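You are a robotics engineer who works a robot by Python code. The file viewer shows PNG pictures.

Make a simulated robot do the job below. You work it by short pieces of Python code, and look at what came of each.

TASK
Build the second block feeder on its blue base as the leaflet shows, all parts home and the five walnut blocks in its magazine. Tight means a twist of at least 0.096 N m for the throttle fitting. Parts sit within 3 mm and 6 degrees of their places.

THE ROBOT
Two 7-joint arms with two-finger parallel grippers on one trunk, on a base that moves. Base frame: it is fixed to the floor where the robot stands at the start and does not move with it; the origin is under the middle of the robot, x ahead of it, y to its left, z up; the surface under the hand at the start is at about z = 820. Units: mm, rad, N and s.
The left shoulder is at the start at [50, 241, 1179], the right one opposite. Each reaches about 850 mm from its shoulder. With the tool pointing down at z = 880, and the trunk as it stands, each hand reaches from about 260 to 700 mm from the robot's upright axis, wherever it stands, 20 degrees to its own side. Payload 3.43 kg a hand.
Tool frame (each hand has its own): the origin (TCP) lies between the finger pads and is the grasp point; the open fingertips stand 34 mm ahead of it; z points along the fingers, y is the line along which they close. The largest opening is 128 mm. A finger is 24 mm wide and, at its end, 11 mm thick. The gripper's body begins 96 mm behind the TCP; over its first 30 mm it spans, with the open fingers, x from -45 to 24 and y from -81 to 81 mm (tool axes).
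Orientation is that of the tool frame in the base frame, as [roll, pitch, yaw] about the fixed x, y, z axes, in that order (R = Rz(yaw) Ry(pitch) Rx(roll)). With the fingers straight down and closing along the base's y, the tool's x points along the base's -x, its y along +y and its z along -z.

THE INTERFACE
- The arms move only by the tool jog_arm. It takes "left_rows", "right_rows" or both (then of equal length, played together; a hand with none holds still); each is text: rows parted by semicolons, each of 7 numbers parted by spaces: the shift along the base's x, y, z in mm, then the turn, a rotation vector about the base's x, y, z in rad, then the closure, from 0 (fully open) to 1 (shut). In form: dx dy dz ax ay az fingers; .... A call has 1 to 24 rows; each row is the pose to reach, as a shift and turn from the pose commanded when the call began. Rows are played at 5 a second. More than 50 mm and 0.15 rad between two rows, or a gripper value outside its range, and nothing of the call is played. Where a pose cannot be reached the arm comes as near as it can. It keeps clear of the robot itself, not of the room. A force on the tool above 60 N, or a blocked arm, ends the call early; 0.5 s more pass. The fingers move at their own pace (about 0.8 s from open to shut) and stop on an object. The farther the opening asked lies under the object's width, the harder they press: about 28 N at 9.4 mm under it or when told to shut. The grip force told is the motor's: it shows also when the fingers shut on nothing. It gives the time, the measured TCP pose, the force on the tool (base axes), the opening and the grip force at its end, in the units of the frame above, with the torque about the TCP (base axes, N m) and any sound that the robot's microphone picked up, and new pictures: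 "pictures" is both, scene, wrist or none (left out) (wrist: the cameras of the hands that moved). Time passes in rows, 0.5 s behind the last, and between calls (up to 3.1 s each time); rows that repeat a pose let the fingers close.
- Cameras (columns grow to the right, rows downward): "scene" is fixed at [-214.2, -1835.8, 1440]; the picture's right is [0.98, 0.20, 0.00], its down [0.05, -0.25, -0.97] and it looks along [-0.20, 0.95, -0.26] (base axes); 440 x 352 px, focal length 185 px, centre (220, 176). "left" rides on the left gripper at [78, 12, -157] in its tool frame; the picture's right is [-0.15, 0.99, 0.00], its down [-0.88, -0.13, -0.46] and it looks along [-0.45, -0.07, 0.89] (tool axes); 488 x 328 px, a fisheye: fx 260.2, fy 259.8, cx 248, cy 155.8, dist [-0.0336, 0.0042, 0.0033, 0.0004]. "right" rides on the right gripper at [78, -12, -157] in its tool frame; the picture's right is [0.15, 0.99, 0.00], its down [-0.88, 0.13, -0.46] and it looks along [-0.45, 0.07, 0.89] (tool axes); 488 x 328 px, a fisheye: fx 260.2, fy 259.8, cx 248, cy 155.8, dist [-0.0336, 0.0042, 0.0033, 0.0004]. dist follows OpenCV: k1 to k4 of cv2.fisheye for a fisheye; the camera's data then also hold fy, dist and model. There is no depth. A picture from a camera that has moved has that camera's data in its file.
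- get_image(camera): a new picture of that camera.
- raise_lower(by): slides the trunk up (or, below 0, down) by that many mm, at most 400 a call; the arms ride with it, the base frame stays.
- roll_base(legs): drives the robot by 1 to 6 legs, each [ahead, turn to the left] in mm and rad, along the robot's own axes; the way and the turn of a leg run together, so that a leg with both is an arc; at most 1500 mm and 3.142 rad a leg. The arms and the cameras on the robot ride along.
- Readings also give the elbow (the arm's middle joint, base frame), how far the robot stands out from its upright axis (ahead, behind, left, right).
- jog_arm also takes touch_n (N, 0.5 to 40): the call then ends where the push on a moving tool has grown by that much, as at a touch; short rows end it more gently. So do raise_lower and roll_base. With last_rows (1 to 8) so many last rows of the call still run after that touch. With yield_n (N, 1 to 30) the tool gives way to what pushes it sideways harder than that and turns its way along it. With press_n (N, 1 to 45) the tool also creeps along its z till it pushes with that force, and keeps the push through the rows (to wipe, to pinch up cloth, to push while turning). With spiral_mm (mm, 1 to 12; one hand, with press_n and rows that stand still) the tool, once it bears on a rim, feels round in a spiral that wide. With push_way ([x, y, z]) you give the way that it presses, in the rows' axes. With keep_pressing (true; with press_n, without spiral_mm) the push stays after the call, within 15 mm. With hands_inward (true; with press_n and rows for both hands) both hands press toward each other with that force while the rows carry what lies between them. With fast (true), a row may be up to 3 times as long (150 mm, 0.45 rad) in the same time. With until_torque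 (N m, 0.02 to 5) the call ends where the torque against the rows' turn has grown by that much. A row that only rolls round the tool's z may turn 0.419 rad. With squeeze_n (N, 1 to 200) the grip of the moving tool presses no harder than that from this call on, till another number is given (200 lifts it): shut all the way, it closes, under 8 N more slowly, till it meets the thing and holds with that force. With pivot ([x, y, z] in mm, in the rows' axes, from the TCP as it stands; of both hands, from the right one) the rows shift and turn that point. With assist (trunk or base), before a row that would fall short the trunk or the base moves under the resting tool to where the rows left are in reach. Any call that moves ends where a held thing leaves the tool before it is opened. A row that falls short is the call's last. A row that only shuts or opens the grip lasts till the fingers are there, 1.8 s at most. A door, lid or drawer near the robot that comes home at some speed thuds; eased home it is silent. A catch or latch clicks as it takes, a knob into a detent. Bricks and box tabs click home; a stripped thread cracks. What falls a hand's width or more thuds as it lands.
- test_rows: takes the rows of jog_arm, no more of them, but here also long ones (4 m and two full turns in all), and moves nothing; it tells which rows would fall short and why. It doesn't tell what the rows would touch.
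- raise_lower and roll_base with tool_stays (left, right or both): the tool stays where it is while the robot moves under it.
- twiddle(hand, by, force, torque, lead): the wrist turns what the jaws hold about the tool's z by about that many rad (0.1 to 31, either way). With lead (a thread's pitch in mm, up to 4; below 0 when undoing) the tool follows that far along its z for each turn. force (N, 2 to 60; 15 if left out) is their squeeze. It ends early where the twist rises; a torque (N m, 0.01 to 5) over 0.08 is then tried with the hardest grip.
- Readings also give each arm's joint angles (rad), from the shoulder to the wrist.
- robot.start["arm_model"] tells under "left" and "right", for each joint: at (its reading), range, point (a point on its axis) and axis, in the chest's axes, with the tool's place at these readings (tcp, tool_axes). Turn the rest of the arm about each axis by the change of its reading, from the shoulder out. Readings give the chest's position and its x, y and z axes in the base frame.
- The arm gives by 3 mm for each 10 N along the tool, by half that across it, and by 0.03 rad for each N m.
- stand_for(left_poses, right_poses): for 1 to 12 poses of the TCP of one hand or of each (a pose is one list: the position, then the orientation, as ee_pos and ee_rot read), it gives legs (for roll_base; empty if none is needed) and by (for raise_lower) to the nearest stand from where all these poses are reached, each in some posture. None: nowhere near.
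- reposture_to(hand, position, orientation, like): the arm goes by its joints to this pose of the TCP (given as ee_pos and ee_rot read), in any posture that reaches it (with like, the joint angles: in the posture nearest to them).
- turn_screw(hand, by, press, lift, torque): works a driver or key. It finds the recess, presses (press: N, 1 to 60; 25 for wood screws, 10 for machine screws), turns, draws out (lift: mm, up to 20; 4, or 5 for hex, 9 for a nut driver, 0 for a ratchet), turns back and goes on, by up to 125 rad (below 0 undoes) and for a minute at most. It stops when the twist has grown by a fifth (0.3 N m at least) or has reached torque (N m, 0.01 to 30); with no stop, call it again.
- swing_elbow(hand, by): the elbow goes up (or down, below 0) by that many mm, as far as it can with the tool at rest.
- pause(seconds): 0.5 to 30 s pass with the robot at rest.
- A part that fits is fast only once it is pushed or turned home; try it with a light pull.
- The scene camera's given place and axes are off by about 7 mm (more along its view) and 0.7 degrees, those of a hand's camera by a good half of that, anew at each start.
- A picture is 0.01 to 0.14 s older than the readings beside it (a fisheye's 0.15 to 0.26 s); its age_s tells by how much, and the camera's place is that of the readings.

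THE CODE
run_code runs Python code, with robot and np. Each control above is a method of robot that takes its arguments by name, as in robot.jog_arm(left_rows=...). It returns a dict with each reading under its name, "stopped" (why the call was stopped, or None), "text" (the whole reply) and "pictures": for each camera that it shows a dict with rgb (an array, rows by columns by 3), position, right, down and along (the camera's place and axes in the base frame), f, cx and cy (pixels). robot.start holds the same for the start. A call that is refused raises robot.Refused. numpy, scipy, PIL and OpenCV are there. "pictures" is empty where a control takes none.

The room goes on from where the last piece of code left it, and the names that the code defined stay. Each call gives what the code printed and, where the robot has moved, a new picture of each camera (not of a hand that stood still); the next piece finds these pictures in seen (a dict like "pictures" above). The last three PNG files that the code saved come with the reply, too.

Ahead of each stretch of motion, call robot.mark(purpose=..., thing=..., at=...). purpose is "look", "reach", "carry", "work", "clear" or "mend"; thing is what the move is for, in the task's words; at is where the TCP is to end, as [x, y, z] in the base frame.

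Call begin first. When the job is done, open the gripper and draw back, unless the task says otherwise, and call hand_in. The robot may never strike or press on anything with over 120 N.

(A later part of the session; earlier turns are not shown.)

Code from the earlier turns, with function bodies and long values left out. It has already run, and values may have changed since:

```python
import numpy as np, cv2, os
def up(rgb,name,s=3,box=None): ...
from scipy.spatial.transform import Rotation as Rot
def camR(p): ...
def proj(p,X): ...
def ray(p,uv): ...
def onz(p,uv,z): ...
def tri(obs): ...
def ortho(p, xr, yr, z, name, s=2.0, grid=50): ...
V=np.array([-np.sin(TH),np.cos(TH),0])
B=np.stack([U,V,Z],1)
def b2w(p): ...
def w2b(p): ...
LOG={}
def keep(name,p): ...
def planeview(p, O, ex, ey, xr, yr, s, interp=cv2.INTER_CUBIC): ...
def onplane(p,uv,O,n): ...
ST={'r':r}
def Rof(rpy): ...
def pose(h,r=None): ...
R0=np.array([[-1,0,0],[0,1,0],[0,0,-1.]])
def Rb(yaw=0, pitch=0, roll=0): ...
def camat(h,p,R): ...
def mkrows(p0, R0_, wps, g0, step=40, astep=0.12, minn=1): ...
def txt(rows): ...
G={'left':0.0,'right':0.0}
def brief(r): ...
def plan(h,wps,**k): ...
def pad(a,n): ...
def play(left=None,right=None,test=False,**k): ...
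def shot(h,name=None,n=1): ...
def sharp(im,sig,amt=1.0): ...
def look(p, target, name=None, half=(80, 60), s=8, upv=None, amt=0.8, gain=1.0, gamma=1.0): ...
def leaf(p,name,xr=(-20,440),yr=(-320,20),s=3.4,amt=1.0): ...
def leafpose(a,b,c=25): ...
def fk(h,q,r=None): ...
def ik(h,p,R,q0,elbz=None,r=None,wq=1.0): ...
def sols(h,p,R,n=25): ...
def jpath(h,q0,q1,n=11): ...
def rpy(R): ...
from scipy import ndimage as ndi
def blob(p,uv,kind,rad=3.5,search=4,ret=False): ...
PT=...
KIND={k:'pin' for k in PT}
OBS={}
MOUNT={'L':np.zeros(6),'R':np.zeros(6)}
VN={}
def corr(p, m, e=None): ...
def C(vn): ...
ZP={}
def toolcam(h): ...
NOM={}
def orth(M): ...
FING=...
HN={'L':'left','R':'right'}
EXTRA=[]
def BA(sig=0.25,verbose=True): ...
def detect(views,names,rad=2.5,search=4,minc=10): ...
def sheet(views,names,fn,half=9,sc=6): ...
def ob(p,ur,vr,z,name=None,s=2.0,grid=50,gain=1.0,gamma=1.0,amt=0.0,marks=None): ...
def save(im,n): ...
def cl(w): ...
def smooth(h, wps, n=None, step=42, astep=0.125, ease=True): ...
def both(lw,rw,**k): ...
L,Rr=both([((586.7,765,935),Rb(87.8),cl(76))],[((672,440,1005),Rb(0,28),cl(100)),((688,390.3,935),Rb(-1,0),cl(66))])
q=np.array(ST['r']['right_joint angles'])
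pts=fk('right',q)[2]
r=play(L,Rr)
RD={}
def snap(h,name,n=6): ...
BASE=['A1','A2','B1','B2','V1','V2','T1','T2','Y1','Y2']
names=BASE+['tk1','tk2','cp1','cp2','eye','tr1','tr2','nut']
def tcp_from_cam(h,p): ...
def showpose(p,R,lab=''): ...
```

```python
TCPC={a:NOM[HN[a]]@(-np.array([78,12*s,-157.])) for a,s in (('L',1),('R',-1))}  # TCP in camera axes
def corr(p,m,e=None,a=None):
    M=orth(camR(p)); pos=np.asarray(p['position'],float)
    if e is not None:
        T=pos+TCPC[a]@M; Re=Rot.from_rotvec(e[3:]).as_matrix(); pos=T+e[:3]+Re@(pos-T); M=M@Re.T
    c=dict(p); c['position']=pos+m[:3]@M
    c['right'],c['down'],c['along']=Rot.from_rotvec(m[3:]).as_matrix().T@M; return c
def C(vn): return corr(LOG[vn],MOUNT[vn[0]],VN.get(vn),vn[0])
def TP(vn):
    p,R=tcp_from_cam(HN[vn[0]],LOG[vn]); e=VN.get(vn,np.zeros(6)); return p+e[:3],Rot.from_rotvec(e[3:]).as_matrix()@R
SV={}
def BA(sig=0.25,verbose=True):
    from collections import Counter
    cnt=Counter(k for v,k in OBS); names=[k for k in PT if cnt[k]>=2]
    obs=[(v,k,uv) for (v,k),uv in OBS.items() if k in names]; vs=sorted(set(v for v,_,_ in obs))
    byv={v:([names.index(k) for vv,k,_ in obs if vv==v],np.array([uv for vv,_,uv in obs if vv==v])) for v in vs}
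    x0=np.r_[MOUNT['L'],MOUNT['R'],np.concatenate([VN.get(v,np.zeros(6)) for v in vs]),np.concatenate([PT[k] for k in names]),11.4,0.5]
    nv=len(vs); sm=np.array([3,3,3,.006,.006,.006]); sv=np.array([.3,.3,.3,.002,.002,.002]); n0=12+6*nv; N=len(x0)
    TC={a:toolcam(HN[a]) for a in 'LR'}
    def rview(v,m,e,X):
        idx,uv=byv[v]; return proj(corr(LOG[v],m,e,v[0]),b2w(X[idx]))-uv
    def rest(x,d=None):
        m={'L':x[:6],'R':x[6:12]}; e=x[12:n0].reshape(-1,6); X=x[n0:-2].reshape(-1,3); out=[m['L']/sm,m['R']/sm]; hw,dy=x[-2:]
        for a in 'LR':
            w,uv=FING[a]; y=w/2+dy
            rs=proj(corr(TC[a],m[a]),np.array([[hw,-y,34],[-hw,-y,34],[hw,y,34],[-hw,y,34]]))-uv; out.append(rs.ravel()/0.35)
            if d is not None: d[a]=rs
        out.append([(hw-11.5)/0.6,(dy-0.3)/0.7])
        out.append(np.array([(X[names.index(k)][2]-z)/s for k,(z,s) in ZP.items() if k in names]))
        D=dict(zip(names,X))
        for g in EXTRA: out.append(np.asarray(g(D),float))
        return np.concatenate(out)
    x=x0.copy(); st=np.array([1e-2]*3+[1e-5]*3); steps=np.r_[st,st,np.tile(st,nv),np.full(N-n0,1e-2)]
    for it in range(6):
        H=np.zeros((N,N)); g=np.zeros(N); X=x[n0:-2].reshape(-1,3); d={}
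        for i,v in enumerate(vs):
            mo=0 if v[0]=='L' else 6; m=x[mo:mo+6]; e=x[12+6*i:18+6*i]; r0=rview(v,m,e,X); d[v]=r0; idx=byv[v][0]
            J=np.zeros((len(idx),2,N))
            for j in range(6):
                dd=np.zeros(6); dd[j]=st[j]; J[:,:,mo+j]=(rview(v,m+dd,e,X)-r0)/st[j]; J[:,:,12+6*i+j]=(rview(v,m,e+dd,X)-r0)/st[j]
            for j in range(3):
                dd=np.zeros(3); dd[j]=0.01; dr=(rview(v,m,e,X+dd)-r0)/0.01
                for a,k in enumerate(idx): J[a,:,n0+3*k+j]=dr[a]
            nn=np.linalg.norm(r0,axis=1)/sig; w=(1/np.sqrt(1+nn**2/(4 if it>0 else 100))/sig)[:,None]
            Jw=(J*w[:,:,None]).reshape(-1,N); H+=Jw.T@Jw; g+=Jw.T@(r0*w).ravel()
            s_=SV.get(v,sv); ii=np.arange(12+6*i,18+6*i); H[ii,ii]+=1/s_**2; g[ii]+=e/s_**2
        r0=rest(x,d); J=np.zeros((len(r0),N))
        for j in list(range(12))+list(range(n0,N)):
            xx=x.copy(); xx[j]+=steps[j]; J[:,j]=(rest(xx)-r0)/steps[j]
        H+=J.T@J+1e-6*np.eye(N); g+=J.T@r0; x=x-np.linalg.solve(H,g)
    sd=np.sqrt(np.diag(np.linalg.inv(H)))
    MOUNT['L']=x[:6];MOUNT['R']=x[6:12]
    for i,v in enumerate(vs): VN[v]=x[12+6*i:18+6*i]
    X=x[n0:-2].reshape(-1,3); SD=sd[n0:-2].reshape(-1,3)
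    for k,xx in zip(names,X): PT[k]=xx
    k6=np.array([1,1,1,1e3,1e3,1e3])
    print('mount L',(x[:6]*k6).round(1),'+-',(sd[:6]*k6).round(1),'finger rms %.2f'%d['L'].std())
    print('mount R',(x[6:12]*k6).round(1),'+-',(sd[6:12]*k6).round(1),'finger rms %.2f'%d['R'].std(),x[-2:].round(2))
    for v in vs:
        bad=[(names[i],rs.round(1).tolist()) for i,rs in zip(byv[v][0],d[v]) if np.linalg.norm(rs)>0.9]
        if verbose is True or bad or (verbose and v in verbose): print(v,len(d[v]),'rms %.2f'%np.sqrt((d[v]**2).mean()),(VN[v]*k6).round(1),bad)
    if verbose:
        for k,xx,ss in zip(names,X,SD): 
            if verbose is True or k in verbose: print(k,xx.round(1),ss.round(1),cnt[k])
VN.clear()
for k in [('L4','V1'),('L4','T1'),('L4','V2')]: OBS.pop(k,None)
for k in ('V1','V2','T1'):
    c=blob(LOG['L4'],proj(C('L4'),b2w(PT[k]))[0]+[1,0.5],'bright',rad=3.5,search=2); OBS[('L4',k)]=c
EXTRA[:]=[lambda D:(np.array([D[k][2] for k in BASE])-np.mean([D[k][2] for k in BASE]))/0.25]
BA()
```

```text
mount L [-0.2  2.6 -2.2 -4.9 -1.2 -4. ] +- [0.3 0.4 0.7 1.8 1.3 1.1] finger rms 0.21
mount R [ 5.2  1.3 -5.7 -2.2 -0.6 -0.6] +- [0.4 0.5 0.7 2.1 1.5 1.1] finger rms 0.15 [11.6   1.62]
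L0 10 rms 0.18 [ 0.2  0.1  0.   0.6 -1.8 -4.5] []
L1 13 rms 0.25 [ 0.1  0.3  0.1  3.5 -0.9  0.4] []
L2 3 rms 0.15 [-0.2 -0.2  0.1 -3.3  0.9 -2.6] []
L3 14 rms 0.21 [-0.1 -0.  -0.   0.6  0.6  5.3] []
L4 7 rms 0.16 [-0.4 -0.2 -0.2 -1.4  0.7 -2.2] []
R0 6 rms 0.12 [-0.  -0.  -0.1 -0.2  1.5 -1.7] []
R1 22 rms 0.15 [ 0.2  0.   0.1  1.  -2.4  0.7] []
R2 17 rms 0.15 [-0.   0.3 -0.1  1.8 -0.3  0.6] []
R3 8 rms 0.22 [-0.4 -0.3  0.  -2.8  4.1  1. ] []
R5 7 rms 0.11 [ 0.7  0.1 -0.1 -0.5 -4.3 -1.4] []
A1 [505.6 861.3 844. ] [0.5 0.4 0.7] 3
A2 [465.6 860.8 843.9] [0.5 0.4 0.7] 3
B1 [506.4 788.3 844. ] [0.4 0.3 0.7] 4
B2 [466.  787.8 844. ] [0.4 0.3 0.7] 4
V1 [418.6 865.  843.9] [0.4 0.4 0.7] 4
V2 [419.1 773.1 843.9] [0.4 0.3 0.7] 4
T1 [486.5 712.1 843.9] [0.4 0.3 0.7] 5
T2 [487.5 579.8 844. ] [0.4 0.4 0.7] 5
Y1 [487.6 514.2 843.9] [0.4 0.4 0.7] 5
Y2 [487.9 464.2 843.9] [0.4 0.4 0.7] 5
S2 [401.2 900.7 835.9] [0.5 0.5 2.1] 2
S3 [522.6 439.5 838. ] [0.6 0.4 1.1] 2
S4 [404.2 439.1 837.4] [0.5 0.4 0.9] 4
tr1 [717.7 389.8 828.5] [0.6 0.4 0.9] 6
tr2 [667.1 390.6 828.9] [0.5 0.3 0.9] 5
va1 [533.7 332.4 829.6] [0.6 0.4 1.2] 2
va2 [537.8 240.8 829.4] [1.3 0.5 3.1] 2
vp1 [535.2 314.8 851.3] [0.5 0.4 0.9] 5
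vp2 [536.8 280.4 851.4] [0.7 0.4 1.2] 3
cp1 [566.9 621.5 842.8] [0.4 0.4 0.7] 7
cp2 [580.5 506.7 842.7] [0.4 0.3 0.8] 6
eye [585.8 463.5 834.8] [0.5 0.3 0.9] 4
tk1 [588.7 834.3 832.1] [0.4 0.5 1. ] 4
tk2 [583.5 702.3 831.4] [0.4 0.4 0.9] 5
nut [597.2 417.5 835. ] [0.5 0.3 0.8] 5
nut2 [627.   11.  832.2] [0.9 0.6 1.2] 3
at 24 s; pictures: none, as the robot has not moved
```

```python
def tcam(a): return corr(toolcam(HN[a]),MOUNT[a])
def sample(rgb,uv):
    im=np.asarray(rgb).astype(np.float32); return np.stack([ndi.map_coordinates(im[...,c],[uv[:,1],uv[:,0]],order=3,mode='nearest') for c in range(3)],1)
def edge1d(t,prof):
    a=prof[:len(t)//5].mean(0); b=prof[-len(t)//5:].mean(0); d=b-a; f=(prof-a)@d/(d@d)
    i=np.where((f[:-1]<0.5)&(f[1:]>=0.5))[0]
    if len(i)==0: return np.nan,0
    i=i[np.argmin(abs(t[i]))]; return t[i]+(0.5-f[i])/(f[i+1]-f[i])*(t[1]-t[0]),np.linalg.norm(d)
def fingers(vn,w):
    c=tcam(vn[0]); out=[]
    for s in (-1,1):
        t=np.arange(-5,5.01,0.1); es=[]
        for x in (-8,-4,0,4,8):
            X=np.stack([np.full_like(t,x),s*(w/2+t),np.full_like(t,34)],1); e,cn=edge1d(t,sample(LOG[vn]['rgb'],proj(c,X))); es.append(s*(w/2+e))
        out.append(np.round(es,2))
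    print(vn,w,out[0],out[1],'span %.2f mid %.2f'%(np.nanmedian(out[1]-out[0]),np.nanmedian(out[1]+out[0])/2))
for vn,w in (('L2',128),('L3',128),('L4',76),('R1',128),('R2',128),('R4',128),('R5',66)): fingers(vn,w)
```

```text
L2 128 [-65.72 -65.64 -66.05 -66.09 -65.78] [65.67 65.92 65.72 65.74 65.71] span 131.56 mid -0.04
L3 128 [-63.63 -65.65 -65.79 -65.75 -65.5 ] [65.45 65.63 65.7  65.76 65.61] span 131.28 mid 0.01
L4 76 [-41.49 -41.51 -41.57 -41.51 -41.43] [41.11 41.22 41.02 40.8  38.98] span 82.59 mid -0.27
R1 128 [-65.58 -65.53 -65.54 -65.4  -65.4 ] [65.93 66.54 65.76 65.62 65.43] span 131.30 mid 0.11
R2 128 [-65.63 -65.66 -65.26 -65.19 -65.  ] [65.4  65.49 65.43 65.31 65.37] span 130.69 mid 0.06
R4 128 [-66.14 -66.34 -66.35 -65.66 -65.53] [65.34 65.28 65.71 65.28 65.38] span 131.48 mid -0.32
R5 66 [-33.85 -33.96 -33.74 -33.92 -33.8 ] [33.67 33.72 33.76 33.5  33.49] span 67.50 mid -0.12
at 24 s; pictures: none, as the robot has not moved
```

```python
CUR={}
def cur(h):
    p=robot.get_image(camera=h)['pictures'][h]; CUR[h]=tcp_from_cam(h,p); return CUR[h]
_pose0=pose
def pose(h,r=None):
    if r is not None: return _pose0(h,r)
    return CUR[h] if h in CUR else cur(h)
def play(left=None,right=None,test=False,quiet=False,**k):
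    n=max(len(x) for x in (left,right) if x is not None); a={}
    if left is not None: a['left_rows']=txt(pad(left,n))
    if right is not None: a['right_rows']=txt(pad(right,n))
    if test:
        t=robot.test_rows(**a); print(n,'rows:',t['text']); return t
    r=robot.jog_arm(**a,**k); ST['r']=r; CUR.clear()
    if left is not None: G['left']=float(left[-1,6])
    if right is not None: G['right']=float(right[-1,6])
    if not quiet: brief(r,[h for h,x in (('left',left),('right',right)) if x is not None])
    return r
def brief(r,hs=('left','right')):
    s='t=%s stopped=%s'%(r.get('clock'),r.get('stopped'))
    for h in hs:
        if h+'_ee_pos' in r:
            p,R=pose(h,r); e=Rot.from_matrix(B.T@R@R0.T).as_euler('xyz',degrees=True)
            s+='\n %s b=%s rpy=%s F=%s T=%s w=%s g=%s q=%s'%(h,w2b(p).round(1),(e*[1,-1,1]).round(1),w2b(r[h+'_contact_force']).round(1),w2b(r[h+'_torque']).round(3),r[h+'_width'],r[h+'_grip_force'],np.round(r[h+'_joint angles'],2))
    known=('clock','left_','right_','trunk travel','robot x','stands out','chest')
    for l in r['text'].split('\n'):
        if not l.startswith(known) and 'joints allow a turn' not in l: s+='\n  > '+l
    print(s)
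def setg(rows,g,at=0):
    rows=rows.copy(); rows[at:,6]=g; return rows
def hold(h,g,n=1): return np.tile(np.r_[np.zeros(6),g],(n,1))
def snap(h,name,n=6):
    p=shot(h,name,n); RD[name]=ST['r']; CUR[h]=tcp_from_cam(h,p); showpose(*CUR[h],name); return p
L,Rr=both([((586.0,765,862),Rb(87.74),None)],[((687,390.3,864),Rb(-0.9),None)],step=25)
robot.mark(purpose='reach',thing='track (left hand) and tray (right hand)',at=b2w((586,765,862)).round().tolist())
r=play(L,Rr)
snap('left','L5'); snap('right','R6')
save(np.hstack([ob('L5',(530,640),(660,870),850,s=5,grid=10),ob('R6',(610,820),(350,430),836,s=5,grid=10)[:550]]),'a.png')
```

```text
t=25.6 stopped=None
 left b=[585.9 766.5 863. ] rpy=[ 0.  -0.  87.6] F=[ 1.2 -0.2 -0.1] T=[ 0.01  -0.002 -0.01 ] w=76.1 g=0.0 q=[ 1.11  0.88 -1.2   1.66 -1.86  1.6  -0.86]
 right b=[688.9 390.2 863.2] rpy=[-0.2 -0.1 -1.1] F=[-0.6 -0.2 -0.1] T=[-0.004 -0.02  -0.04 ] w=66.0 g=0.1 q=[ 1.4   0.12 -1.54  0.81 -1.7   1.47 -2.47]
L5 [587.79 765.88 862.29] [ 0.   -0.   87.59]
R6 [687.62 390.83 862.96] [-0.27 -0.14 -1.12]
at 26 s; pictures: scene, right, left, a.png
```

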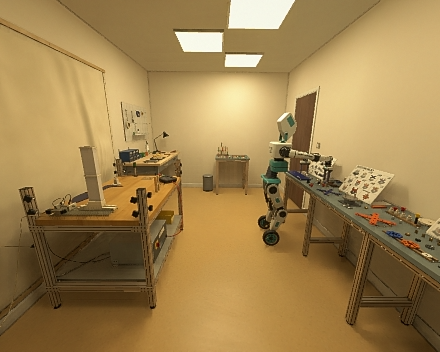

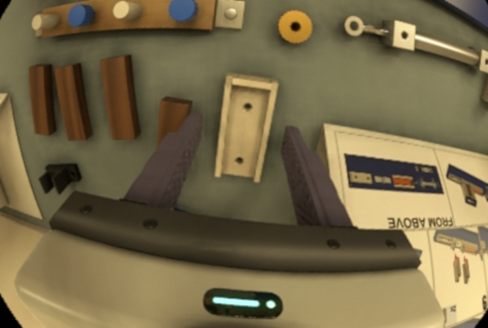

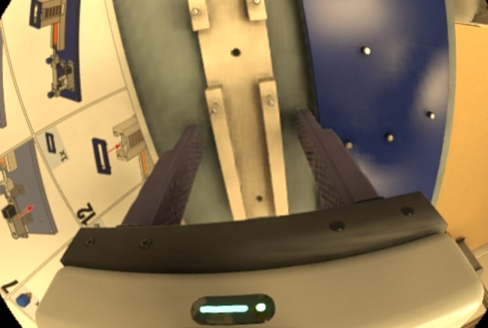

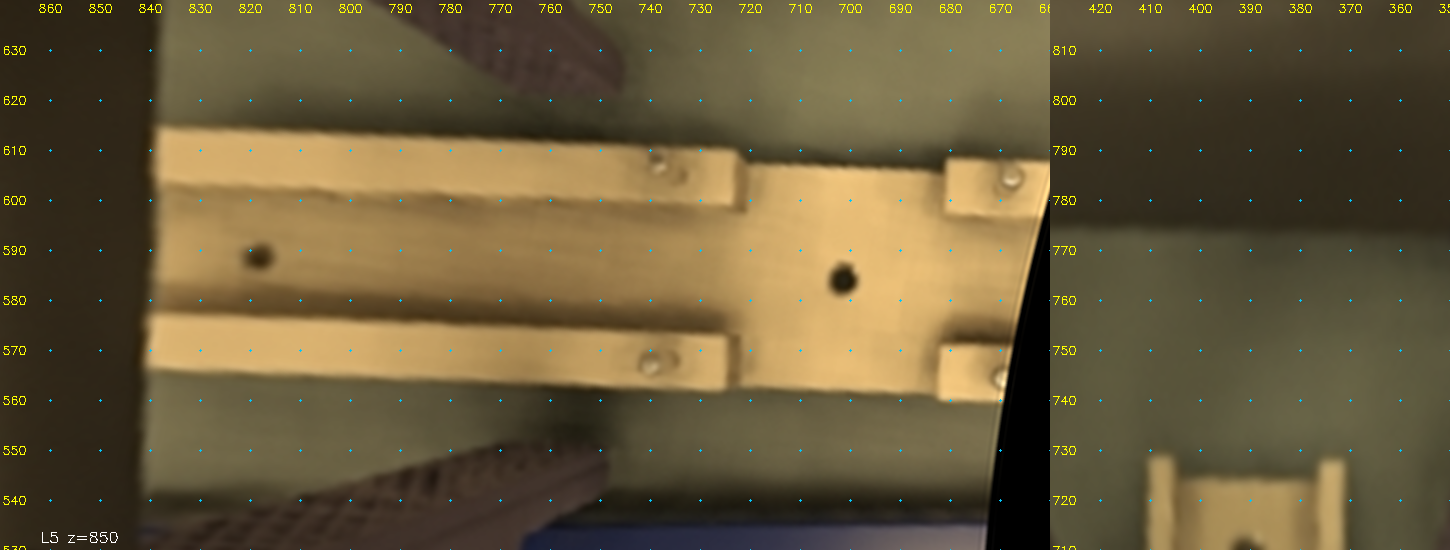

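```python
def det(vn,k,kind=None,rad=4,search=3,off=(0,0)):
    c=blob(LOG[vn],proj(C(vn),b2w(PT[k]))[0]+np.array(off),kind or KIND[k],rad=rad,search=search)
    if c is not None: OBS[(vn,k)]=c
    return c
for k in ('T1','B2','V2'): det('L5',k,'bright',4.5,4)
det('L5','tk1',rad=4.5,search=4); det('L5','tk2',rad=6,search=4)
for k in ('tr1','tr2','nut','cp2','eye'): det('R6',k,rad=4.5,search=4)
sheet(['L5','R6'],['T1','B2','V2','tk1','tk2','tr1','tr2','nut','cp2','eye'],'a.png',half=11,sc=7)
import inspect
_BA_sv=np.array([.6,.6,.6,.002,.002,.002])
class DD(dict):
    def get(s,k,d=None): return dict.get(s,k,_BA_sv)
SV=DD()
BA()
```

```text
mount L [-0.3  2.7 -1.7 -4.1 -0.8 -3.2] +- [0.4 0.5 0.8 2.  1.4 1.2] finger rms 0.25
mount R [ 5.4  1.7 -5.   0.3 -1.6 -0.6] +- [0.4 0.5 0.8 2.2 1.5 1.1] finger rms 0.17 [11.57  1.44]
L0 10 rms 0.18 [ 0.5  0.  -0.2 -1.  -0.9 -4. ] []
L1 13 rms 0.27 [0.1 1.  0.1 2.4 0.1 0.6] []
L2 3 rms 0.13 [-0.6 -0.5 -0.  -1.2  1.1 -2.4] []
L3 14 rms 0.17 [-0.3  0.4 -0.3  1.6 -0.   5.8] []
L4 7 rms 0.17 [-0.2 -0.1 -1.4 -0.5 -1.  -2.6] []
L5 5 rms 0.15 [-1.3 -0.5  2.1  0.1  2.4 -0.1] []
R0 6 rms 0.09 [ 0.1 -0.1 -0.2 -0.3  0.8 -1.8] []
R1 22 rms 0.15 [ 0.7  0.4 -0.   0.8 -1.6  0.8] []
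R2 17 rms 0.13 [-0.1  0.3 -0.3  0.9 -0.7  0.1] []
R3 8 rms 0.15 [-1.  -0.9 -0.2 -2.6  2.6  0.9] []
R5 7 rms 0.15 [ 1.3  0.1 -0.8 -1.2 -3.1 -0.7] []
R6 5 rms 1.29 [ 0.7 -0.2  1.3  0.8  1.  -0.6] [('tr1', [-1.6, 2.7]), ('tr2', [-1.6, 1.6]), ('cp2', [1.1, 0.3])]
A1 [506.1 862.  841.9] [0.5 0.5 0.8] 3
A2 [466.  861.6 841.9] [0.5 0.5 0.8] 3
B1 [506.7 788.8 841.9] [0.4 0.4 0.8] 4
B2 [466.5 788.3 841.9] [0.4 0.4 0.8] 5
V1 [418.8 865.8 841.9] [0.5 0.5 0.8] 4
V2 [419.4 773.7 841.9] [0.5 0.4 0.8] 5
T1 [486.9 712.7 841.9] [0.4 0.3 0.8] 6
T2 [487.9 580.  842. ] [0.5 0.4 0.8] 5
Y1 [487.9 514.3 842. ] [0.5 0.4 0.8] 5
Y2 [488.2 464.3 841.9] [0.5 0.4 0.8] 5
S2 [401.4 901.5 834.3] [0.6 0.6 2.2] 2
S3 [522.9 439.4 836.4] [0.6 0.5 1.2] 2
S4 [404.3 439.  836.1] [0.5 0.4 1. ] 4
tr1 [718.4 389.5 826.4] [0.6 0.4 1.1] 7
tr2 [667.7 390.5 826.9] [0.6 0.4 1. ] 6
va1 [533.9 332.1 828.1] [0.7 0.5 1.3] 2
va2 [537.9 240.5 828.2] [1.4 0.5 3.1] 2
vp1 [535.4 314.5 849.9] [0.6 0.4 1. ] 5
vp2 [537.  280.1 850. ] [0.7 0.4 1.3] 3
cp1 [567.4 621.7 840.9] [0.4 0.4 0.9] 7
cp2 [580.9 506.6 840.6] [0.5 0.4 0.9] 7
eye [586.3 463.3 832.5] [0.5 0.4 0.9] 5
tk1 [589.1 835.  829.3] [0.5 0.5 1. ] 5
tk2 [583.9 702.7 829.3] [0.4 0.4 1. ] 6
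nut [597.6 417.4 833.1] [0.5 0.3 0.9] 6
nut2 [626.5  10.5 831.7] [1.  0.7 1.3] 3
at 26 s; pictures: a.png
```

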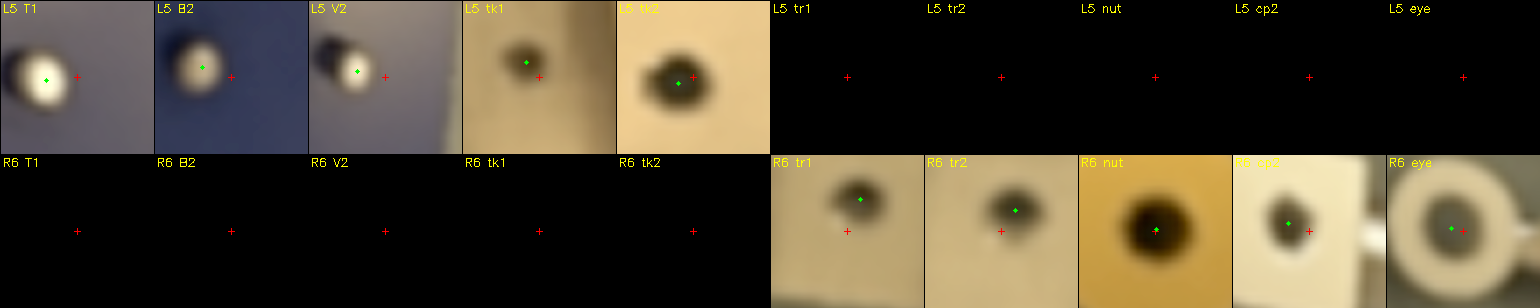

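```python
MOUNT={a:np.r_[MOUNT[a][:6],0,0,0,0] for a in 'LR'}
def corr(p,m,e=None,a=None):
    M=orth(camR(p)); pos=np.asarray(p['position'],float)
    if e is not None:
        T=pos+TCPC[a]@M; Re=Rot.from_rotvec(e[3:]).as_matrix(); pos=T+e[:3]+Re@(pos-T); M=M@Re.T
    c=dict(p); c['position']=pos+m[:3]@M
    c['right'],c['down'],c['along']=Rot.from_rotvec(m[3:6]).as_matrix().T@M
    c['f']=p['f']*(1+m[6]); c['fy']=p['fy']*(1+m[6]); c['dist']=np.asarray(p['dist'])+[m[7],0,0,0]; c['cx']=p['cx']+m[8]; c['cy']=p['cy']+m[9]
    return c
SM=np.array([3,3,3,.006,.006,.006,.02,.01,3,3])
def BA(sig=0.25,verbose=True,sdy=0.4):
    from collections import Counter
    cnt=Counter(k for v,k in OBS); names=[k for k in PT if cnt[k]>=2]
    obs=[(v,k,uv) for (v,k),uv in OBS.items() if k in names]; vs=sorted(set(v for v,_,_ in obs))
    byv={v:([names.index(k) for vv,k,_ in obs if vv==v],np.array([uv for vv,_,uv in obs if vv==v])) for v in vs}
    x0=np.r_[MOUNT['L'],MOUNT['R'],np.concatenate([VN.get(v,np.zeros(6)) for v in vs]),np.concatenate([PT[k] for k in names]),11.4,0.3]
    nv=len(vs); sm=SM; K=10; n0=2*K+6*nv; N=len(x0)
    TC={a:toolcam(HN[a]) for a in 'LR'}
    def rview(v,m,e,X):
        idx,uv=byv[v]; return proj(corr(LOG[v],m,e,v[0]),b2w(X[idx]))-uv
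    def rest(x,d=None):
        m={'L':x[:K],'R':x[K:2*K]}; X=x[n0:-2].reshape(-1,3); out=[m['L']/sm,m['R']/sm]; hw,dy=x[-2:]
        for a in 'LR':
            w,uv=FING[a]; y=w/2+dy
            rs=proj(corr(TC[a],m[a]),np.array([[hw,-y,34],[-hw,-y,34],[hw,y,34],[-hw,y,34]]))-uv; out.append(rs.ravel()/0.35)
            if d is not None: d[a]=rs
        out.append([(hw-11.5)/0.6,(dy-0.0)/sdy])
        out.append(np.array([(X[names.index(k)][2]-z)/s for k,(z,s) in ZP.items() if k in names]))
        D=dict(zip(names,X))
        for g in EXTRA: out.append(np.asarray(g(D),float))
        return np.concatenate(out)
    x=x0.copy(); st=np.array([1e-2]*3+[1e-5]*5+[1e-2]*2); steps=np.r_[st,st,np.tile(st[:6],nv),np.full(N-n0,1e-2)]
    for it in range(8):
        H=np.zeros((N,N)); g=np.zeros(N); X=x[n0:-2].reshape(-1,3); d={}; cost=0
        for i,v in enumerate(vs):
            mo=0 if v[0]=='L' else K; m=x[mo:mo+K]; eo=2*K+6*i; e=x[eo:eo+6]; r0=rview(v,m,e,X); d[v]=r0; idx=byv[v][0]
            J=np.zeros((len(idx),2,N))
            for j in range(K):
                dd=np.zeros(K); dd[j]=st[j]; J[:,:,mo+j]=(rview(v,m+dd,e,X)-r0)/st[j]
                if j<6: J[:,:,eo+j]=(rview(v,m,e+dd[:6],X)-r0)/st[j]
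            for j in range(3):
                dd=np.zeros(3); dd[j]=0.01; dr=(rview(v,m,e,X+dd)-r0)/0.01
                for a,k in enumerate(idx): J[a,:,n0+3*k+j]=dr[a]
            nn=np.linalg.norm(r0,axis=1)/sig; w=(1/np.sqrt(1+nn**2/(4 if it>1 else 400))/sig)[:,None]
            Jw=(J*w[:,:,None]).reshape(-1,N); H+=Jw.T@Jw; g+=Jw.T@(r0*w).ravel()
            s_=SV.get(v); ii=np.arange(eo,eo+6); H[ii,ii]+=1/s_**2; g[ii]+=e/s_**2; cost+=(4*np.log1p(nn**2/4)).sum()+((e/s_)**2).sum()
        r0=rest(x,d); J=np.zeros((len(r0),N)); cost+=(r0**2).sum()
        for j in list(range(2*K))+list(range(n0,N)):
            xx=x.copy(); xx[j]+=steps[j]; J[:,j]=(rest(xx)-r0)/steps[j]
        H+=J.T@J+1e-6*np.eye(N); g+=J.T@r0; x=x-np.linalg.solve(H,g)
    sd=np.sqrt(np.diag(np.linalg.inv(H)))
    MOUNT['L']=x[:K];MOUNT['R']=x[K:2*K]
    for i,v in enumerate(vs): VN[v]=x[2*K+6*i:2*K+6+6*i]
    X=x[n0:-2].reshape(-1,3); SD=sd[n0:-2].reshape(-1,3)
    for k,xx in zip(names,X): PT[k]=xx
    k6=np.array([1,1,1,1e3,1e3,1e3,1e3,1e3,1,1])
    print('cost %.1f'%cost,'hw,dy',x[-2:].round(2))
    print('mount L',(x[:K]*k6).round(1),'+-',(sd[:K]*k6).round(1),'fr %.2f'%d['L'].std())
    print('mount R',(x[K:2*K]*k6).round(1),'+-',(sd[K:2*K]*k6).round(1),'fr %.2f'%d['R'].std())
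    for v in vs:
        bad=[(names[i],rs.round(1).tolist()) for i,rs in zip(byv[v][0],d[v]) if np.linalg.norm(rs)>0.9]
        if verbose is True or bad or (verbose and v in verbose): print(v,len(d[v]),'rms %.2f'%np.sqrt((d[v]**2).mean()),(VN[v]*k6[:6]).round(1),bad)
    if verbose:
        for k,xx,ss in zip(names,X,SD): 
            if verbose is True or k in verbose: print(k,xx.round(1),ss.round(1),cnt[k])
SM=np.array([3,3,3,.006,.006,.006,1e-5,1e-5,.5,.5]); BA(verbose=['T1'])
SM=np.array([3,3,3,.006,.006,.006,.02,.01,3,3]); BA()
```

```text
cost 224.7 hw,dy [11.52  1.14]
mount L [-0.3  2.6 -0.9 -2.2 -0.9 -3.1  0.   0.  -0.  -0.5] +- [0.4 0.5 0.7 2.4 2.2 1.2 0.  0.  0.5 0.4] fr 0.29
mount R [ 5.3  1.7 -4.2  1.8 -0.6 -0.8  0.   0.   0.1 -0.4] +- [0.4 0.5 0.7 2.4 2.3 1.2 0.  0.  0.5 0.4] fr 0.14
R6 5 rms 1.03 [ 0.8 -0.3  1.7  1.   1.2 -0.6] [('tr1', [-1.3, 2.3]), ('tr2', [-1.1, 1.1])]
T1 [487.1 712.8 841.3] [0.4 0.3 0.8] 6
cost 213.0 hw,dy [11.57  1.4 ]
mount L [-0.3  2.5 -2.8  1.7 -1.4 -2.7  5.5 -2.1 -0.2 -1.6] +- [0.4 0.5 1.1 3.4 4.5 1.2 3.  2.3 1.2 0.9] fr 0.29
mount R [ 4.6  1.6 -7.2  3.   1.9 -0.9  8.8 -1.5 -0.  -0.8] +- [0.5 0.6 1.2 3.  4.4 1.3 3.1 2.1 1.2 0.7] fr 0.12
L0 10 rms 0.17 [ 0.3  0.3 -0.1 -0.3 -0.7 -1.8] []
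L1 13 rms 0.27 [ 0.   1.   0.4  2.4 -0.1  0.2] []
L2 3 rms 0.17 [-0.9 -0.4 -0.4 -0.1  2.3 -3.2] []
L3 14 rms 0.16 [-0.1  0.3 -0.3  1.4 -0.4  4. ] []
L4 7 rms 0.17 [ 0.1 -0.3 -1.6 -0.8 -1.4 -2.2] []
L5 5 rms 0.13 [-1.  -0.6  1.8  0.2  1.9  0.5] []
R0 6 rms 0.11 [ 0.  -0.1  0.1  0.2  0.4 -0.3] []
R1 22 rms 0.13 [ 0.5 -0.   0.4  0.1 -1.6 -0.2] []
R2 17 rms 0.13 [-0.   0.4 -0.4  0.8 -0.6  1. ] []
R3 8 rms 0.13 [-1.3 -0.8 -0.8 -2.2  3.3  0.4] []
R5 7 rms 0.23 [ 1.2  0.4 -1.2 -1.1 -3.2 -0.5] []
R6 5 rms 0.65 [ 1.1 -0.1  2.1  1.   1.1 -0.7] [('tr1', [-0.7, 1.7])]
A1 [506.5 861.6 841.7] [0.5 0.5 0.8] 3
A2 [466.5 861.3 841.7] [0.5 0.5 0.8] 3
B1 [507.1 788.6 841.7] [0.4 0.4 0.8] 4
B2 [466.9 788.1 841.7] [0.4 0.4 0.8] 5
V1 [419.4 865.6 841.7] [0.5 0.5 0.8] 4
V2 [419.8 773.6 841.7] [0.5 0.4 0.8] 5
T1 [487.2 712.5 841.7] [0.4 0.4 0.8] 6
T2 [488.2 580.  841.7] [0.4 0.4 0.8] 5
Y1 [488.2 514.4 841.7] [0.5 0.4 0.8] 5
Y2 [488.5 464.5 841.6] [0.5 0.4 0.8] 5
S2 [402.1 901.4 834. ] [0.6 0.7 2.2] 2
S3 [523.  439.7 836.2] [0.6 0.5 1.2] 2
S4 [404.7 439.2 835.7] [0.5 0.5 1. ] 4
tr1 [718.4 390.2 825.8] [0.7 0.4 1.1] 7
tr2 [667.3 391.3 826.8] [0.6 0.4 1.1] 6
va1 [534.4 332.7 827.3] [0.7 0.5 1.3] 2
va2 [538.8 241.  826.4] [1.4 0.5 3.3] 2
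vp1 [535.8 315.1 849.2] [0.6 0.4 1. ] 5
vp2 [537.6 280.7 848.7] [0.7 0.5 1.3] 3
cp1 [567.5 621.7 840.7] [0.4 0.4 0.9] 7
cp2 [581.  506.9 840.2] [0.4 0.4 0.9] 7
eye [586.3 463.7 832.2] [0.5 0.4 0.9] 5
tk1 [589.4 834.5 829.3] [0.5 0.6 1. ] 5
tk2 [584.2 702.5 829.2] [0.4 0.4 1. ] 6
nut [597.7 417.7 832.6] [0.5 0.3 0.9] 6
nut2 [628.2  11.9 830.1] [1.1 0.8 1.5] 3
at 26 s; pictures: none, as the robot has not moved
```

```python
for h,vn,ks in (('left','L5',['tk1','tk2']),('right','R6',['tr1','tr2','nut'])):
    for i in range(3):
        t=robot.get_image(camera=h); p=t['pictures'][h]
        print(vn,p['age_s'],t['taken'],[ (blob(p,OBS[(vn,k)],'dark',rad=5,search=2)-OBS[(vn,k)]).round(2) for k in ks], (p['position']-LOG[vn]['position']).round(2))
    p=seen[h]; print('seen',[ (blob(p,OBS[(vn,k)],'dark',rad=5,search=2)-OBS[(vn,k)]).round(2) for k in ks])
```

```text
L5 0.201  [array([-0.01,  0.01]), array([ 0.01, -0.01])] [0. 0. 0.]
L5 0.201  [array([ 0., -0.]), array([ 0.01, -0.02])] [0. 0. 0.]
L5 0.201  [array([0.01, 0.01]), array([ 0.01, -0.02])] [0. 0. 0.]
seen [array([-0.  ,  0.01]), array([ 0.01, -0.02])]
R6 0.226  [array([-0.01,  0.01]), array([0.  , 0.02]), array([0.05, 0.02])] [0. 0. 0.]
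R6 0.226  [array([0.  , 0.01]), array([-0.  ,  0.02]), array([0.05, 0.01])] [0. 0. 0.]
R6 0.226  [array([0.01, 0.02]), array([-0.01,  0.02]), array([0.03, 0.02])] [0. 0. 0.]
seen [array([0.01, 0.02]), array([0.01, 0.02]), array([0.04, 0.01])]
at 26 s; pictures: none, as the robot has not moved
```

```python
r=robot.pause(seconds=0.5); ST['r']=r; brief(r)
snap('left','L6'); snap('right','R7')
for k in ('T1','B2','V2'): det('L6',k,'bright',4.5,4)
det('L6','tk1',rad=4.5,search=4); det('L6','tk2',rad=6,search=4)
for k in ('tr1','tr2','nut','cp2','eye'): det('R7',k,rad=4.5,search=4)
for a,b in (('L5','L6'),('R6','R7')):
    print([(k,(OBS[(b,k)]-OBS[(a,k)]).round(2)) for (v,k) in list(OBS) if v==a])
```

```text
t=26.1 stopped=None
 left b=[585.7 766.7 863.2] rpy=[ 0.  -0.  87.7] F=[ 0.  -0.3  0.2] T=[ 0.008 -0.012  0.01 ] w=76.1 g=0.0 q=[ 1.11  0.88 -1.2   1.66 -1.86  1.6  -0.86]
 right b=[688.8 390.2 863.6] rpy=[-0.2 -0.1 -1.1] F=[ 0.4 -0.1 -0.8] T=[-0.031 -0.004  0.   ] w=66.0 g=0.2 q=[ 1.4   0.12 -1.54  0.81 -1.7   1.47 -2.47]
L6 [587.48 766.09 862.62] [-0.03  0.01 87.61]
R7 [687.56 390.78 863.43] [-0.27 -0.08 -1.11]
[('T1', array([2.14, 0.68])), ('B2', array([2.26, 2.24])), ('V2', array([2.58, 1.62])), ('tk1', array([0.15, 2.62])), ('tk2', array([-0.24,  0.48]))]
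[('tr1', array([-0.94,  3.54])), ('tr2', array([-1.2 ,  2.42])), ('nut', array([ 0.43, -0.21])), ('cp2', array([3.37, 0.63])), ('eye', array([2.13, 0.01]))]
at 26 s; pictures: scene
```

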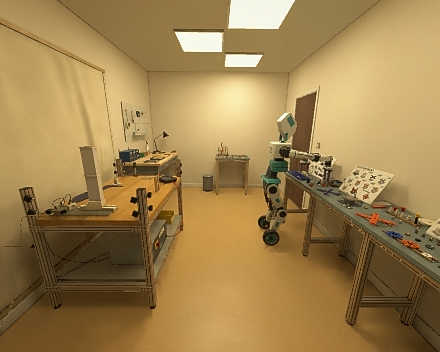

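```python
for k in list(OBS):
    if k[0] in ('L5','R6'): del OBS[k]
for v in ('L1','R1','L2','R2','L3','R3','L4','R5'): SV[v]=np.array([1.5,1.5,2,.003,.003,.004])
for v in ('L4','R5'): SV[v]=np.array([2,2,3,.006,.006,.008])
def meanpose(a,b):
    return (a[0]+b[0])/2,Rot.from_matrix([a[1],b[1]]).mean().as_matrix()
def setcam(h,p,pp,R):
    s=1 if h=='left' else -1
    p['position']=pp+R@np.array([78,12*s,-157.]); p['right'],p['down'],p['along']=NOM[h]@R.T
RAW={}
def fuse(h,name):
    a=tcp_from_cam(h,LOG[name]); b=pose(h,ST['r']); RAW[name]=(a,b); m=meanpose(a,b); setcam(h,LOG[name],*m); CUR[h]=m
    print(name,'pic-read',w2b(a[0]-b[0]).round(1),(w2b(Rot.from_matrix(a[1]@b[1].T).as_rotvec())*1e3).round(1),end=' '); showpose(*m)
def snap(h,name,n=6):
    p=shot(h,name,n); RD[name]=ST['r']; fuse(h,name); return p
fuse('left','L6'); fuse('right','R7')
_BA_sv=np.array([.5,.5,.5,.0015,.0015,.0015])
SM=np.array([3,3,3,.006,.006,.006,1e-5,1e-5,.5,.5]); BA()
showpose(*TP('L6'));showpose(*TP('R7'))
```

```text
L6 pic-read [ 1.8 -0.6 -0.6] [ 0.1 -0.9 -2. ]  [586.58 766.4  862.91] [-0.    0.   87.67]
R7 pic-read [-1.2  0.6 -0.2] [-1.1 -0.6 -0.5]  [688.18 390.46 863.52] [-0.24 -0.1  -1.1 ]
cost 99.1 hw,dy [11.46  0.74]
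mount L [-0.3  1.9  0.6 -4.8 -1.2 -2.9 -0.  -0.  -0.  -0.4] +- [0.4 0.5 0.9 2.6 2.4 1.3 0.  0.  0.5 0.4] fr 0.23
mount R [ 5.   1.3 -3.   0.4  0.3 -0.2  0.   0.   0.1 -0.2] +- [0.4 0.5 0.9 2.6 2.4 1.4 0.  0.  0.5 0.4] fr 0.10
L0 10 rms 0.17 [ 0.3  0.3  0.1  1.  -0.5 -1.6] []
L1 13 rms 0.24 [-0.8  2.8  1.6  0.3  1.7  1. ] []
L2 3 rms 0.09 [-1.7 -0.7 -0.4 -0.4  0.8 -3.6] []
L3 14 rms 0.15 [-1.7  1.5  0.9  1.1 -0.4  7.9] []
L4 7 rms 0.04 [-0.4 -0.1 -0.6  0.8 -0.1 -3.1] []
L6 5 rms 0.07 [-0.1 -0.7 -0.3 -0.2 -0.3 -0.2] []
R0 6 rms 0.09 [ 0.1 -0.  -0.1 -0.1  0.2 -1. ] []
R1 22 rms 0.14 [ 0.5  0.7  1.4  0.1 -0.8  1.8] []
R2 17 rms 0.11 [-0.3  0.5  0.3  1.2 -1.5  0.9] []
R3 8 rms 0.13 [-1.8 -1.2  0.4 -1.5  2.9  1.5] []
R5 7 rms 0.06 [ 1.4  0.5 -0.1  0.2 -2.9  0.4] []
R7 5 rms 0.05 [ 0.2  0.1  0.  -0.1 -0.3  0.1] []
A1 [506.1 863.  841.2] [0.6 0.7 1. ] 3
A2 [466.  862.6 841.2] [0.6 0.7 1. ] 3
B1 [506.9 789.8 841.2] [0.5 0.6 1. ] 4
B2 [466.5 789.4 841.3] [0.5 0.6 1. ] 5
V1 [419.  866.7 841.2] [0.6 0.7 1. ] 4
V2 [419.5 774.6 841.2] [0.5 0.5 1. ] 5
T1 [487.1 713.7 841.2] [0.5 0.5 1. ] 6
T2 [488.4 580.7 841.2] [0.5 0.5 1. ] 5
Y1 [488.5 514.8 841.2] [0.5 0.5 1. ] 5
Y2 [488.9 464.7 841.1] [0.5 0.5 1. ] 5
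S2 [401.4 902.3 834.3] [0.7 0.9 2.3] 2
S3 [523.5 439.9 835.5] [0.6 0.5 1.4] 2
S4 [405.  439.3 835.1] [0.5 0.5 1.2] 4
tr1 [718.9 390.2 825.8] [0.7 0.4 1.3] 7
tr2 [668.6 391.  826.1] [0.6 0.4 1.2] 6
va1 [534.6 332.6 827.3] [0.7 0.5 1.5] 2
va2 [538.6 241.1 827.6] [1.4 0.5 3.2] 2
vp1 [536.2 315.1 848.9] [0.6 0.5 1.2] 5
vp2 [537.7 280.7 849.2] [0.7 0.5 1.4] 3
cp1 [567.9 622.5 840. ] [0.5 0.5 1.1] 7
cp2 [581.5 507.3 839.9] [0.5 0.4 1.1] 7
eye [587.  464.  831.6] [0.5 0.4 1.1] 5
tk1 [589.2 835.9 829. ] [0.5 0.7 1.2] 5
tk2 [584.2 703.7 828.8] [0.5 0.5 1.2] 6
nut [598.5 417.7 831.9] [0.5 0.4 1.1] 6
nut2 [627.7  11.1 830.4] [1.1 0.7 1.6] 3
 [586.38 765.71 862.63] [-0.02 -0.01 87.66]
 [688.44 390.48 863.54] [-0.25 -0.08 -1.09]
at 26 s; pictures: none, as the robot has not moved
```

```python
def D(du=0,dv=0,dz=0,yaw=0,g=0,rot=None):
    rv=np.array([0,0,np.radians(yaw)]) if rot is None else b2w(np.radians(rot))
    return np.r_[b2w([du,dv,dz]),rv,g]
L=np.array([D(0,0,-1,g=G['left']),D(0,0,-1,g=1),D(0,0,-1,g=1)])
Rr=np.array([D(0,0.2,-6.5,0.2,g=G['right']),D(0,0.2,-6.5,0.2,g=1),D(0,0.2,-6.5,0.2,g=1)])
robot.mark(purpose='reach',thing='track and tray',at=b2w((586.4,765.7,862)).round().tolist())
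r=play(L,Rr)
snap('left','L7'); snap('right','R8')
```

```text
t=27.1 stopped=None
 left b=[585.1 766.1 861.8] rpy=[ 0.2 -0.1 87.7] F=[-1.   0.9  1. ] T=[-0.076  0.026 -0.03 ] w=49.8 g=28.4 q=[ 1.11  0.88 -1.2   1.65 -1.86  1.6  -0.86]
 right b=[689.3 391.  858.1] rpy=[-0.1 -0.1 -0.7] F=[0.  0.7 1.6] T=[ 0.006 -0.022  0.01 ] w=39.6 g=28.3 q=[ 1.4   0.12 -1.54  0.8  -1.7   1.46 -2.48]
L7 pic-read [ 2.9  0.1 -0.3] [-0.4  0.9  1.7]  [586.57 766.17 861.67] [ 0.23 -0.07 87.77]
R8 pic-read [-1.3 -0.9 -1.2] [-1.3  1.5  1.3]  [688.63 390.5  857.49] [-0.19 -0.16 -0.7 ]
at 27 s; pictures: scene, right, left
```

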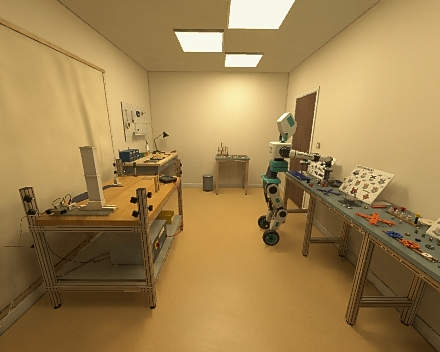

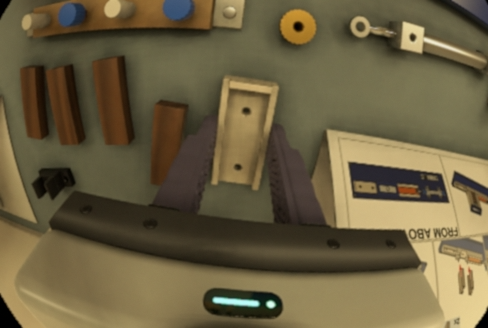

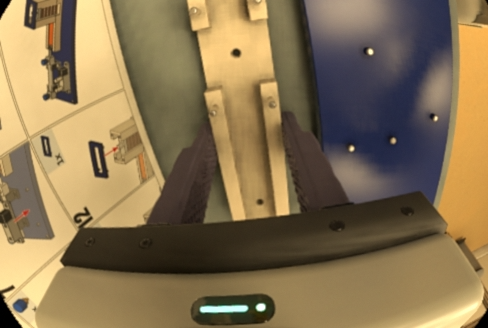

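```python
for k in ('T1','B2','V2','B1'): det('L7',k,'bright',4.5,4)
for k in ('nut','cp2','eye'): det('R8',k,rad=4.5,search=4)
BA(verbose=['L7','R8'])
def holeW(vn,k,z,rad=5,search=4,kind='dark'):
    uv=blob(LOG[vn],proj(C(vn),b2w(PT[k]))[0],kind,rad=rad,search=search); return w2b(onz(C(vn),uv,z)[0])
def intool(vn,Xb):
    p,R=TP(vn); return (b2w(Xb)-p)@R
def fitpose(ptool,target,z,R_up=None):
    # level pose (bench p, yaw) that puts two tool points on two bench points
    a=(ptool@R0.T)[:,:2]; t=np.asarray(target)[:,:2]
    yaw=np.arctan2(*(t[1]-t[0])[::-1])-np.arctan2(*(a[1]-a[0])[::-1]); yaw=(yaw+np.pi)%(2*np.pi)-np.pi
    Rz=Rot.from_euler('z',yaw).as_matrix()[:2,:2]; p=t.mean(0)-Rz@a.mean(0)
    return np.r_[p,z],np.degrees(yaw)
tk=np.array([holeW('L7','tk1',829,4.5),holeW('L7','tk2',829,6)]); TKt=intool('L7',tk); print(tk.round(1),TKt.round(1),np.linalg.norm(tk[0]-tk[1]))
tr=np.array([holeW('R8','tr1',826,4.5),holeW('R8','tr2',826,5)]); TRt=intool('R8',tr); print(tr.round(1),TRt.round(1),np.linalg.norm(tr[0]-tr[1]))
pk,yk=fitpose(TKt,[PT['T1'],PT['T2']],887); py,yy=fitpose(TRt,[PT['Y1'],PT['Y2']],883); print(pk,yk,py,yy)
q0=np.array(ST['r']['right_joint angles'])
for ez in (1000,1050,1100,1150,1200,1250,1300):
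    q,e,a,el=ik('right',b2w(py),Rb(yy),np.array([1.5,.3,-1.5,1.6,-1.5,1.5,-2.9]),elbz=ez,wq=0.05); print(q.round(2),round(e,1),round(a,3),el.round())
```

```text
cost 102.5 hw,dy [11.47  0.77]
mount L [-0.3  1.9  0.4 -5.  -1.1 -2.9 -0.  -0.  -0.  -0.4] +- [0.4 0.5 0.9 2.6 2.3 1.3 0.  0.  0.5 0.4] fr 0.23
mount R [ 4.9  1.3 -3.2  0.1  0.5 -0.2  0.   0.   0.1 -0.2] +- [0.4 0.5 0.9 2.5 2.3 1.3 0.  0.  0.5 0.4] fr 0.10
L7 4 rms 0.08 [ 0.2 -0.2 -0.2 -0.1 -0.4  0.1] []
R8 3 rms 0.08 [-0.1 -0.1 -0.2 -0.2 -0.2 -0. ] []
[[588.8 836.2 829. ]
 [584.  703.8 829. ]] [[-70.4   0.5  32.4]
 [ 62.1   0.1  32.6]] 132.47738743443807
[[718.6 390.2 826. ]
 [668.5 390.6 826. ]] [[-30.1   0.3  31.2]
 [ 20.    0.   31.4]] 50.101006147461284
[488.05592087 643.11849109 887.        ] 90.3982935962267 [488.82303065 484.77263214 883.        ] 90.1295233041015
[ 1.73  0.18 -1.96  1.85 -1.61  1.2  -3.  ] 11.6 0.128 [ 440.  209. 1227.]
[ 1.75  0.17 -1.97  1.85 -1.61  1.18 -3.  ] 11.6 0.128 [ 440.  210. 1230.]
[ 1.76  0.17 -1.98  1.85 -1.6   1.17 -3.  ] 11.5 0.128 [ 440.  211. 1234.]
[ 1.77  0.16 -1.99  1.85 -1.59  1.15 -3.  ] 11.4 0.127 [ 439.  213. 1238.]
[ 1.78  0.16 -2.01  1.85 -1.58  1.14 -3.  ] 11.4 0.127 [ 439.  214. 1241.]
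[ 1.8   0.15 -2.02  1.85 -1.57  1.12 -3.  ] 11.3 0.128 [ 438.  216. 1245.]
[ 1.81  0.15 -2.03  1.86 -1.56  1.11 -3.  ] 11.3 0.128 [ 438.  217. 1248.]
at 27 s; pictures: none, as the robot has not moved
```

```python
def smooth(h,wps,n=None,step=42,astep=0.125,g=None,tail=(0.55,0.15,0.01),head=(0.55,)):
    p0,Rr=pose(h); rows=plan(h,wps,step=1.0,astep=0.003)
    rows=np.vstack([np.r_[np.zeros(6),G[h]],rows])
    if len(wps)>1:
        k=max(1,min(KS,len(rows)//5)); pd=np.vstack([2*rows[0]-rows[k:0:-1],rows,2*rows[-1]-rows[-2:-k-2:-1]])
        rows=np.stack([np.convolve(pd[:,j],np.ones(2*k+1)/(2*k+1),'valid') for j in range(7)],1)
    Rs=Rot.from_rotvec(rows[:,3:6]); da=(Rs[1:]*Rs[:-1].inv()).magnitude()
    d=np.maximum(np.linalg.norm(np.diff(rows[:,:3],axis=0),axis=1)/step,da/astep)+1e-6; s=np.r_[0,np.cumsum(d)]
    m=max(0,int(np.ceil(s[-1]-sum(tail)-sum(head))))
    if n: m=max(m,n-len(tail)-len(head))
    w=np.r_[head,np.ones(m),tail]; t=np.cumsum(w)/w.sum()*s[-1]
    out=np.stack([np.interp(t,s,rows[:,j]) for j in range(7)],1); out[:,6]=G[h] if g is None else g
    return out
KS=14
def both(lw,rw,gl=None,gr=None,**k):
    n=max(len(smooth('left',lw,**k)),len(smooth('right',rw,**k))); return smooth('left',lw,n,g=gl,**k),smooth('right',rw,n,g=gr,**k)
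p=w2b(pose('left')[0])
L=smooth('left',[((p[0],p[1],897),None,None),((pk[0],pk[1],897),Rb(yk),None),((pk[0],pk[1],886),None,None)],step=35)
robot.mark(purpose='carry',thing='track',at=b2w((pk[0],pk[1],874)).round().tolist())
r=play(L)
snap('left','L8'); snap('right','R9')
look(C('L8'),(488,600,845),'a.png',(90,90),7,upv=V)
up(shot('scene',n=8)['rgb'],'s.png',9,(250,105,350,255))
```

```text
t=29.0 stopped=None
 left b=[486.8 644.3 885.3] rpy=[ 0.   0.3 90.2] F=[-0.4  0.6 -0.5] T=[ 0.004 -0.031  0.03 ] w=49.8 g=27.7 q=[ 1.11  0.73 -1.25  2.04 -1.87  1.72 -0.29]
L8 pic-read [ 3.  -0.9 -1.3] [-3.1  0.5 -0.6]  [488.3  643.88 884.67] [ 0.05  0.2  90.17]
R9 pic-read [-1.4 -0.9 -1.1] [-1.4  1.5  1.1]  [688.69 390.52 857.54] [-0.19 -0.16 -0.71]
at 29 s; pictures: scene, left, a.png, s.png
```

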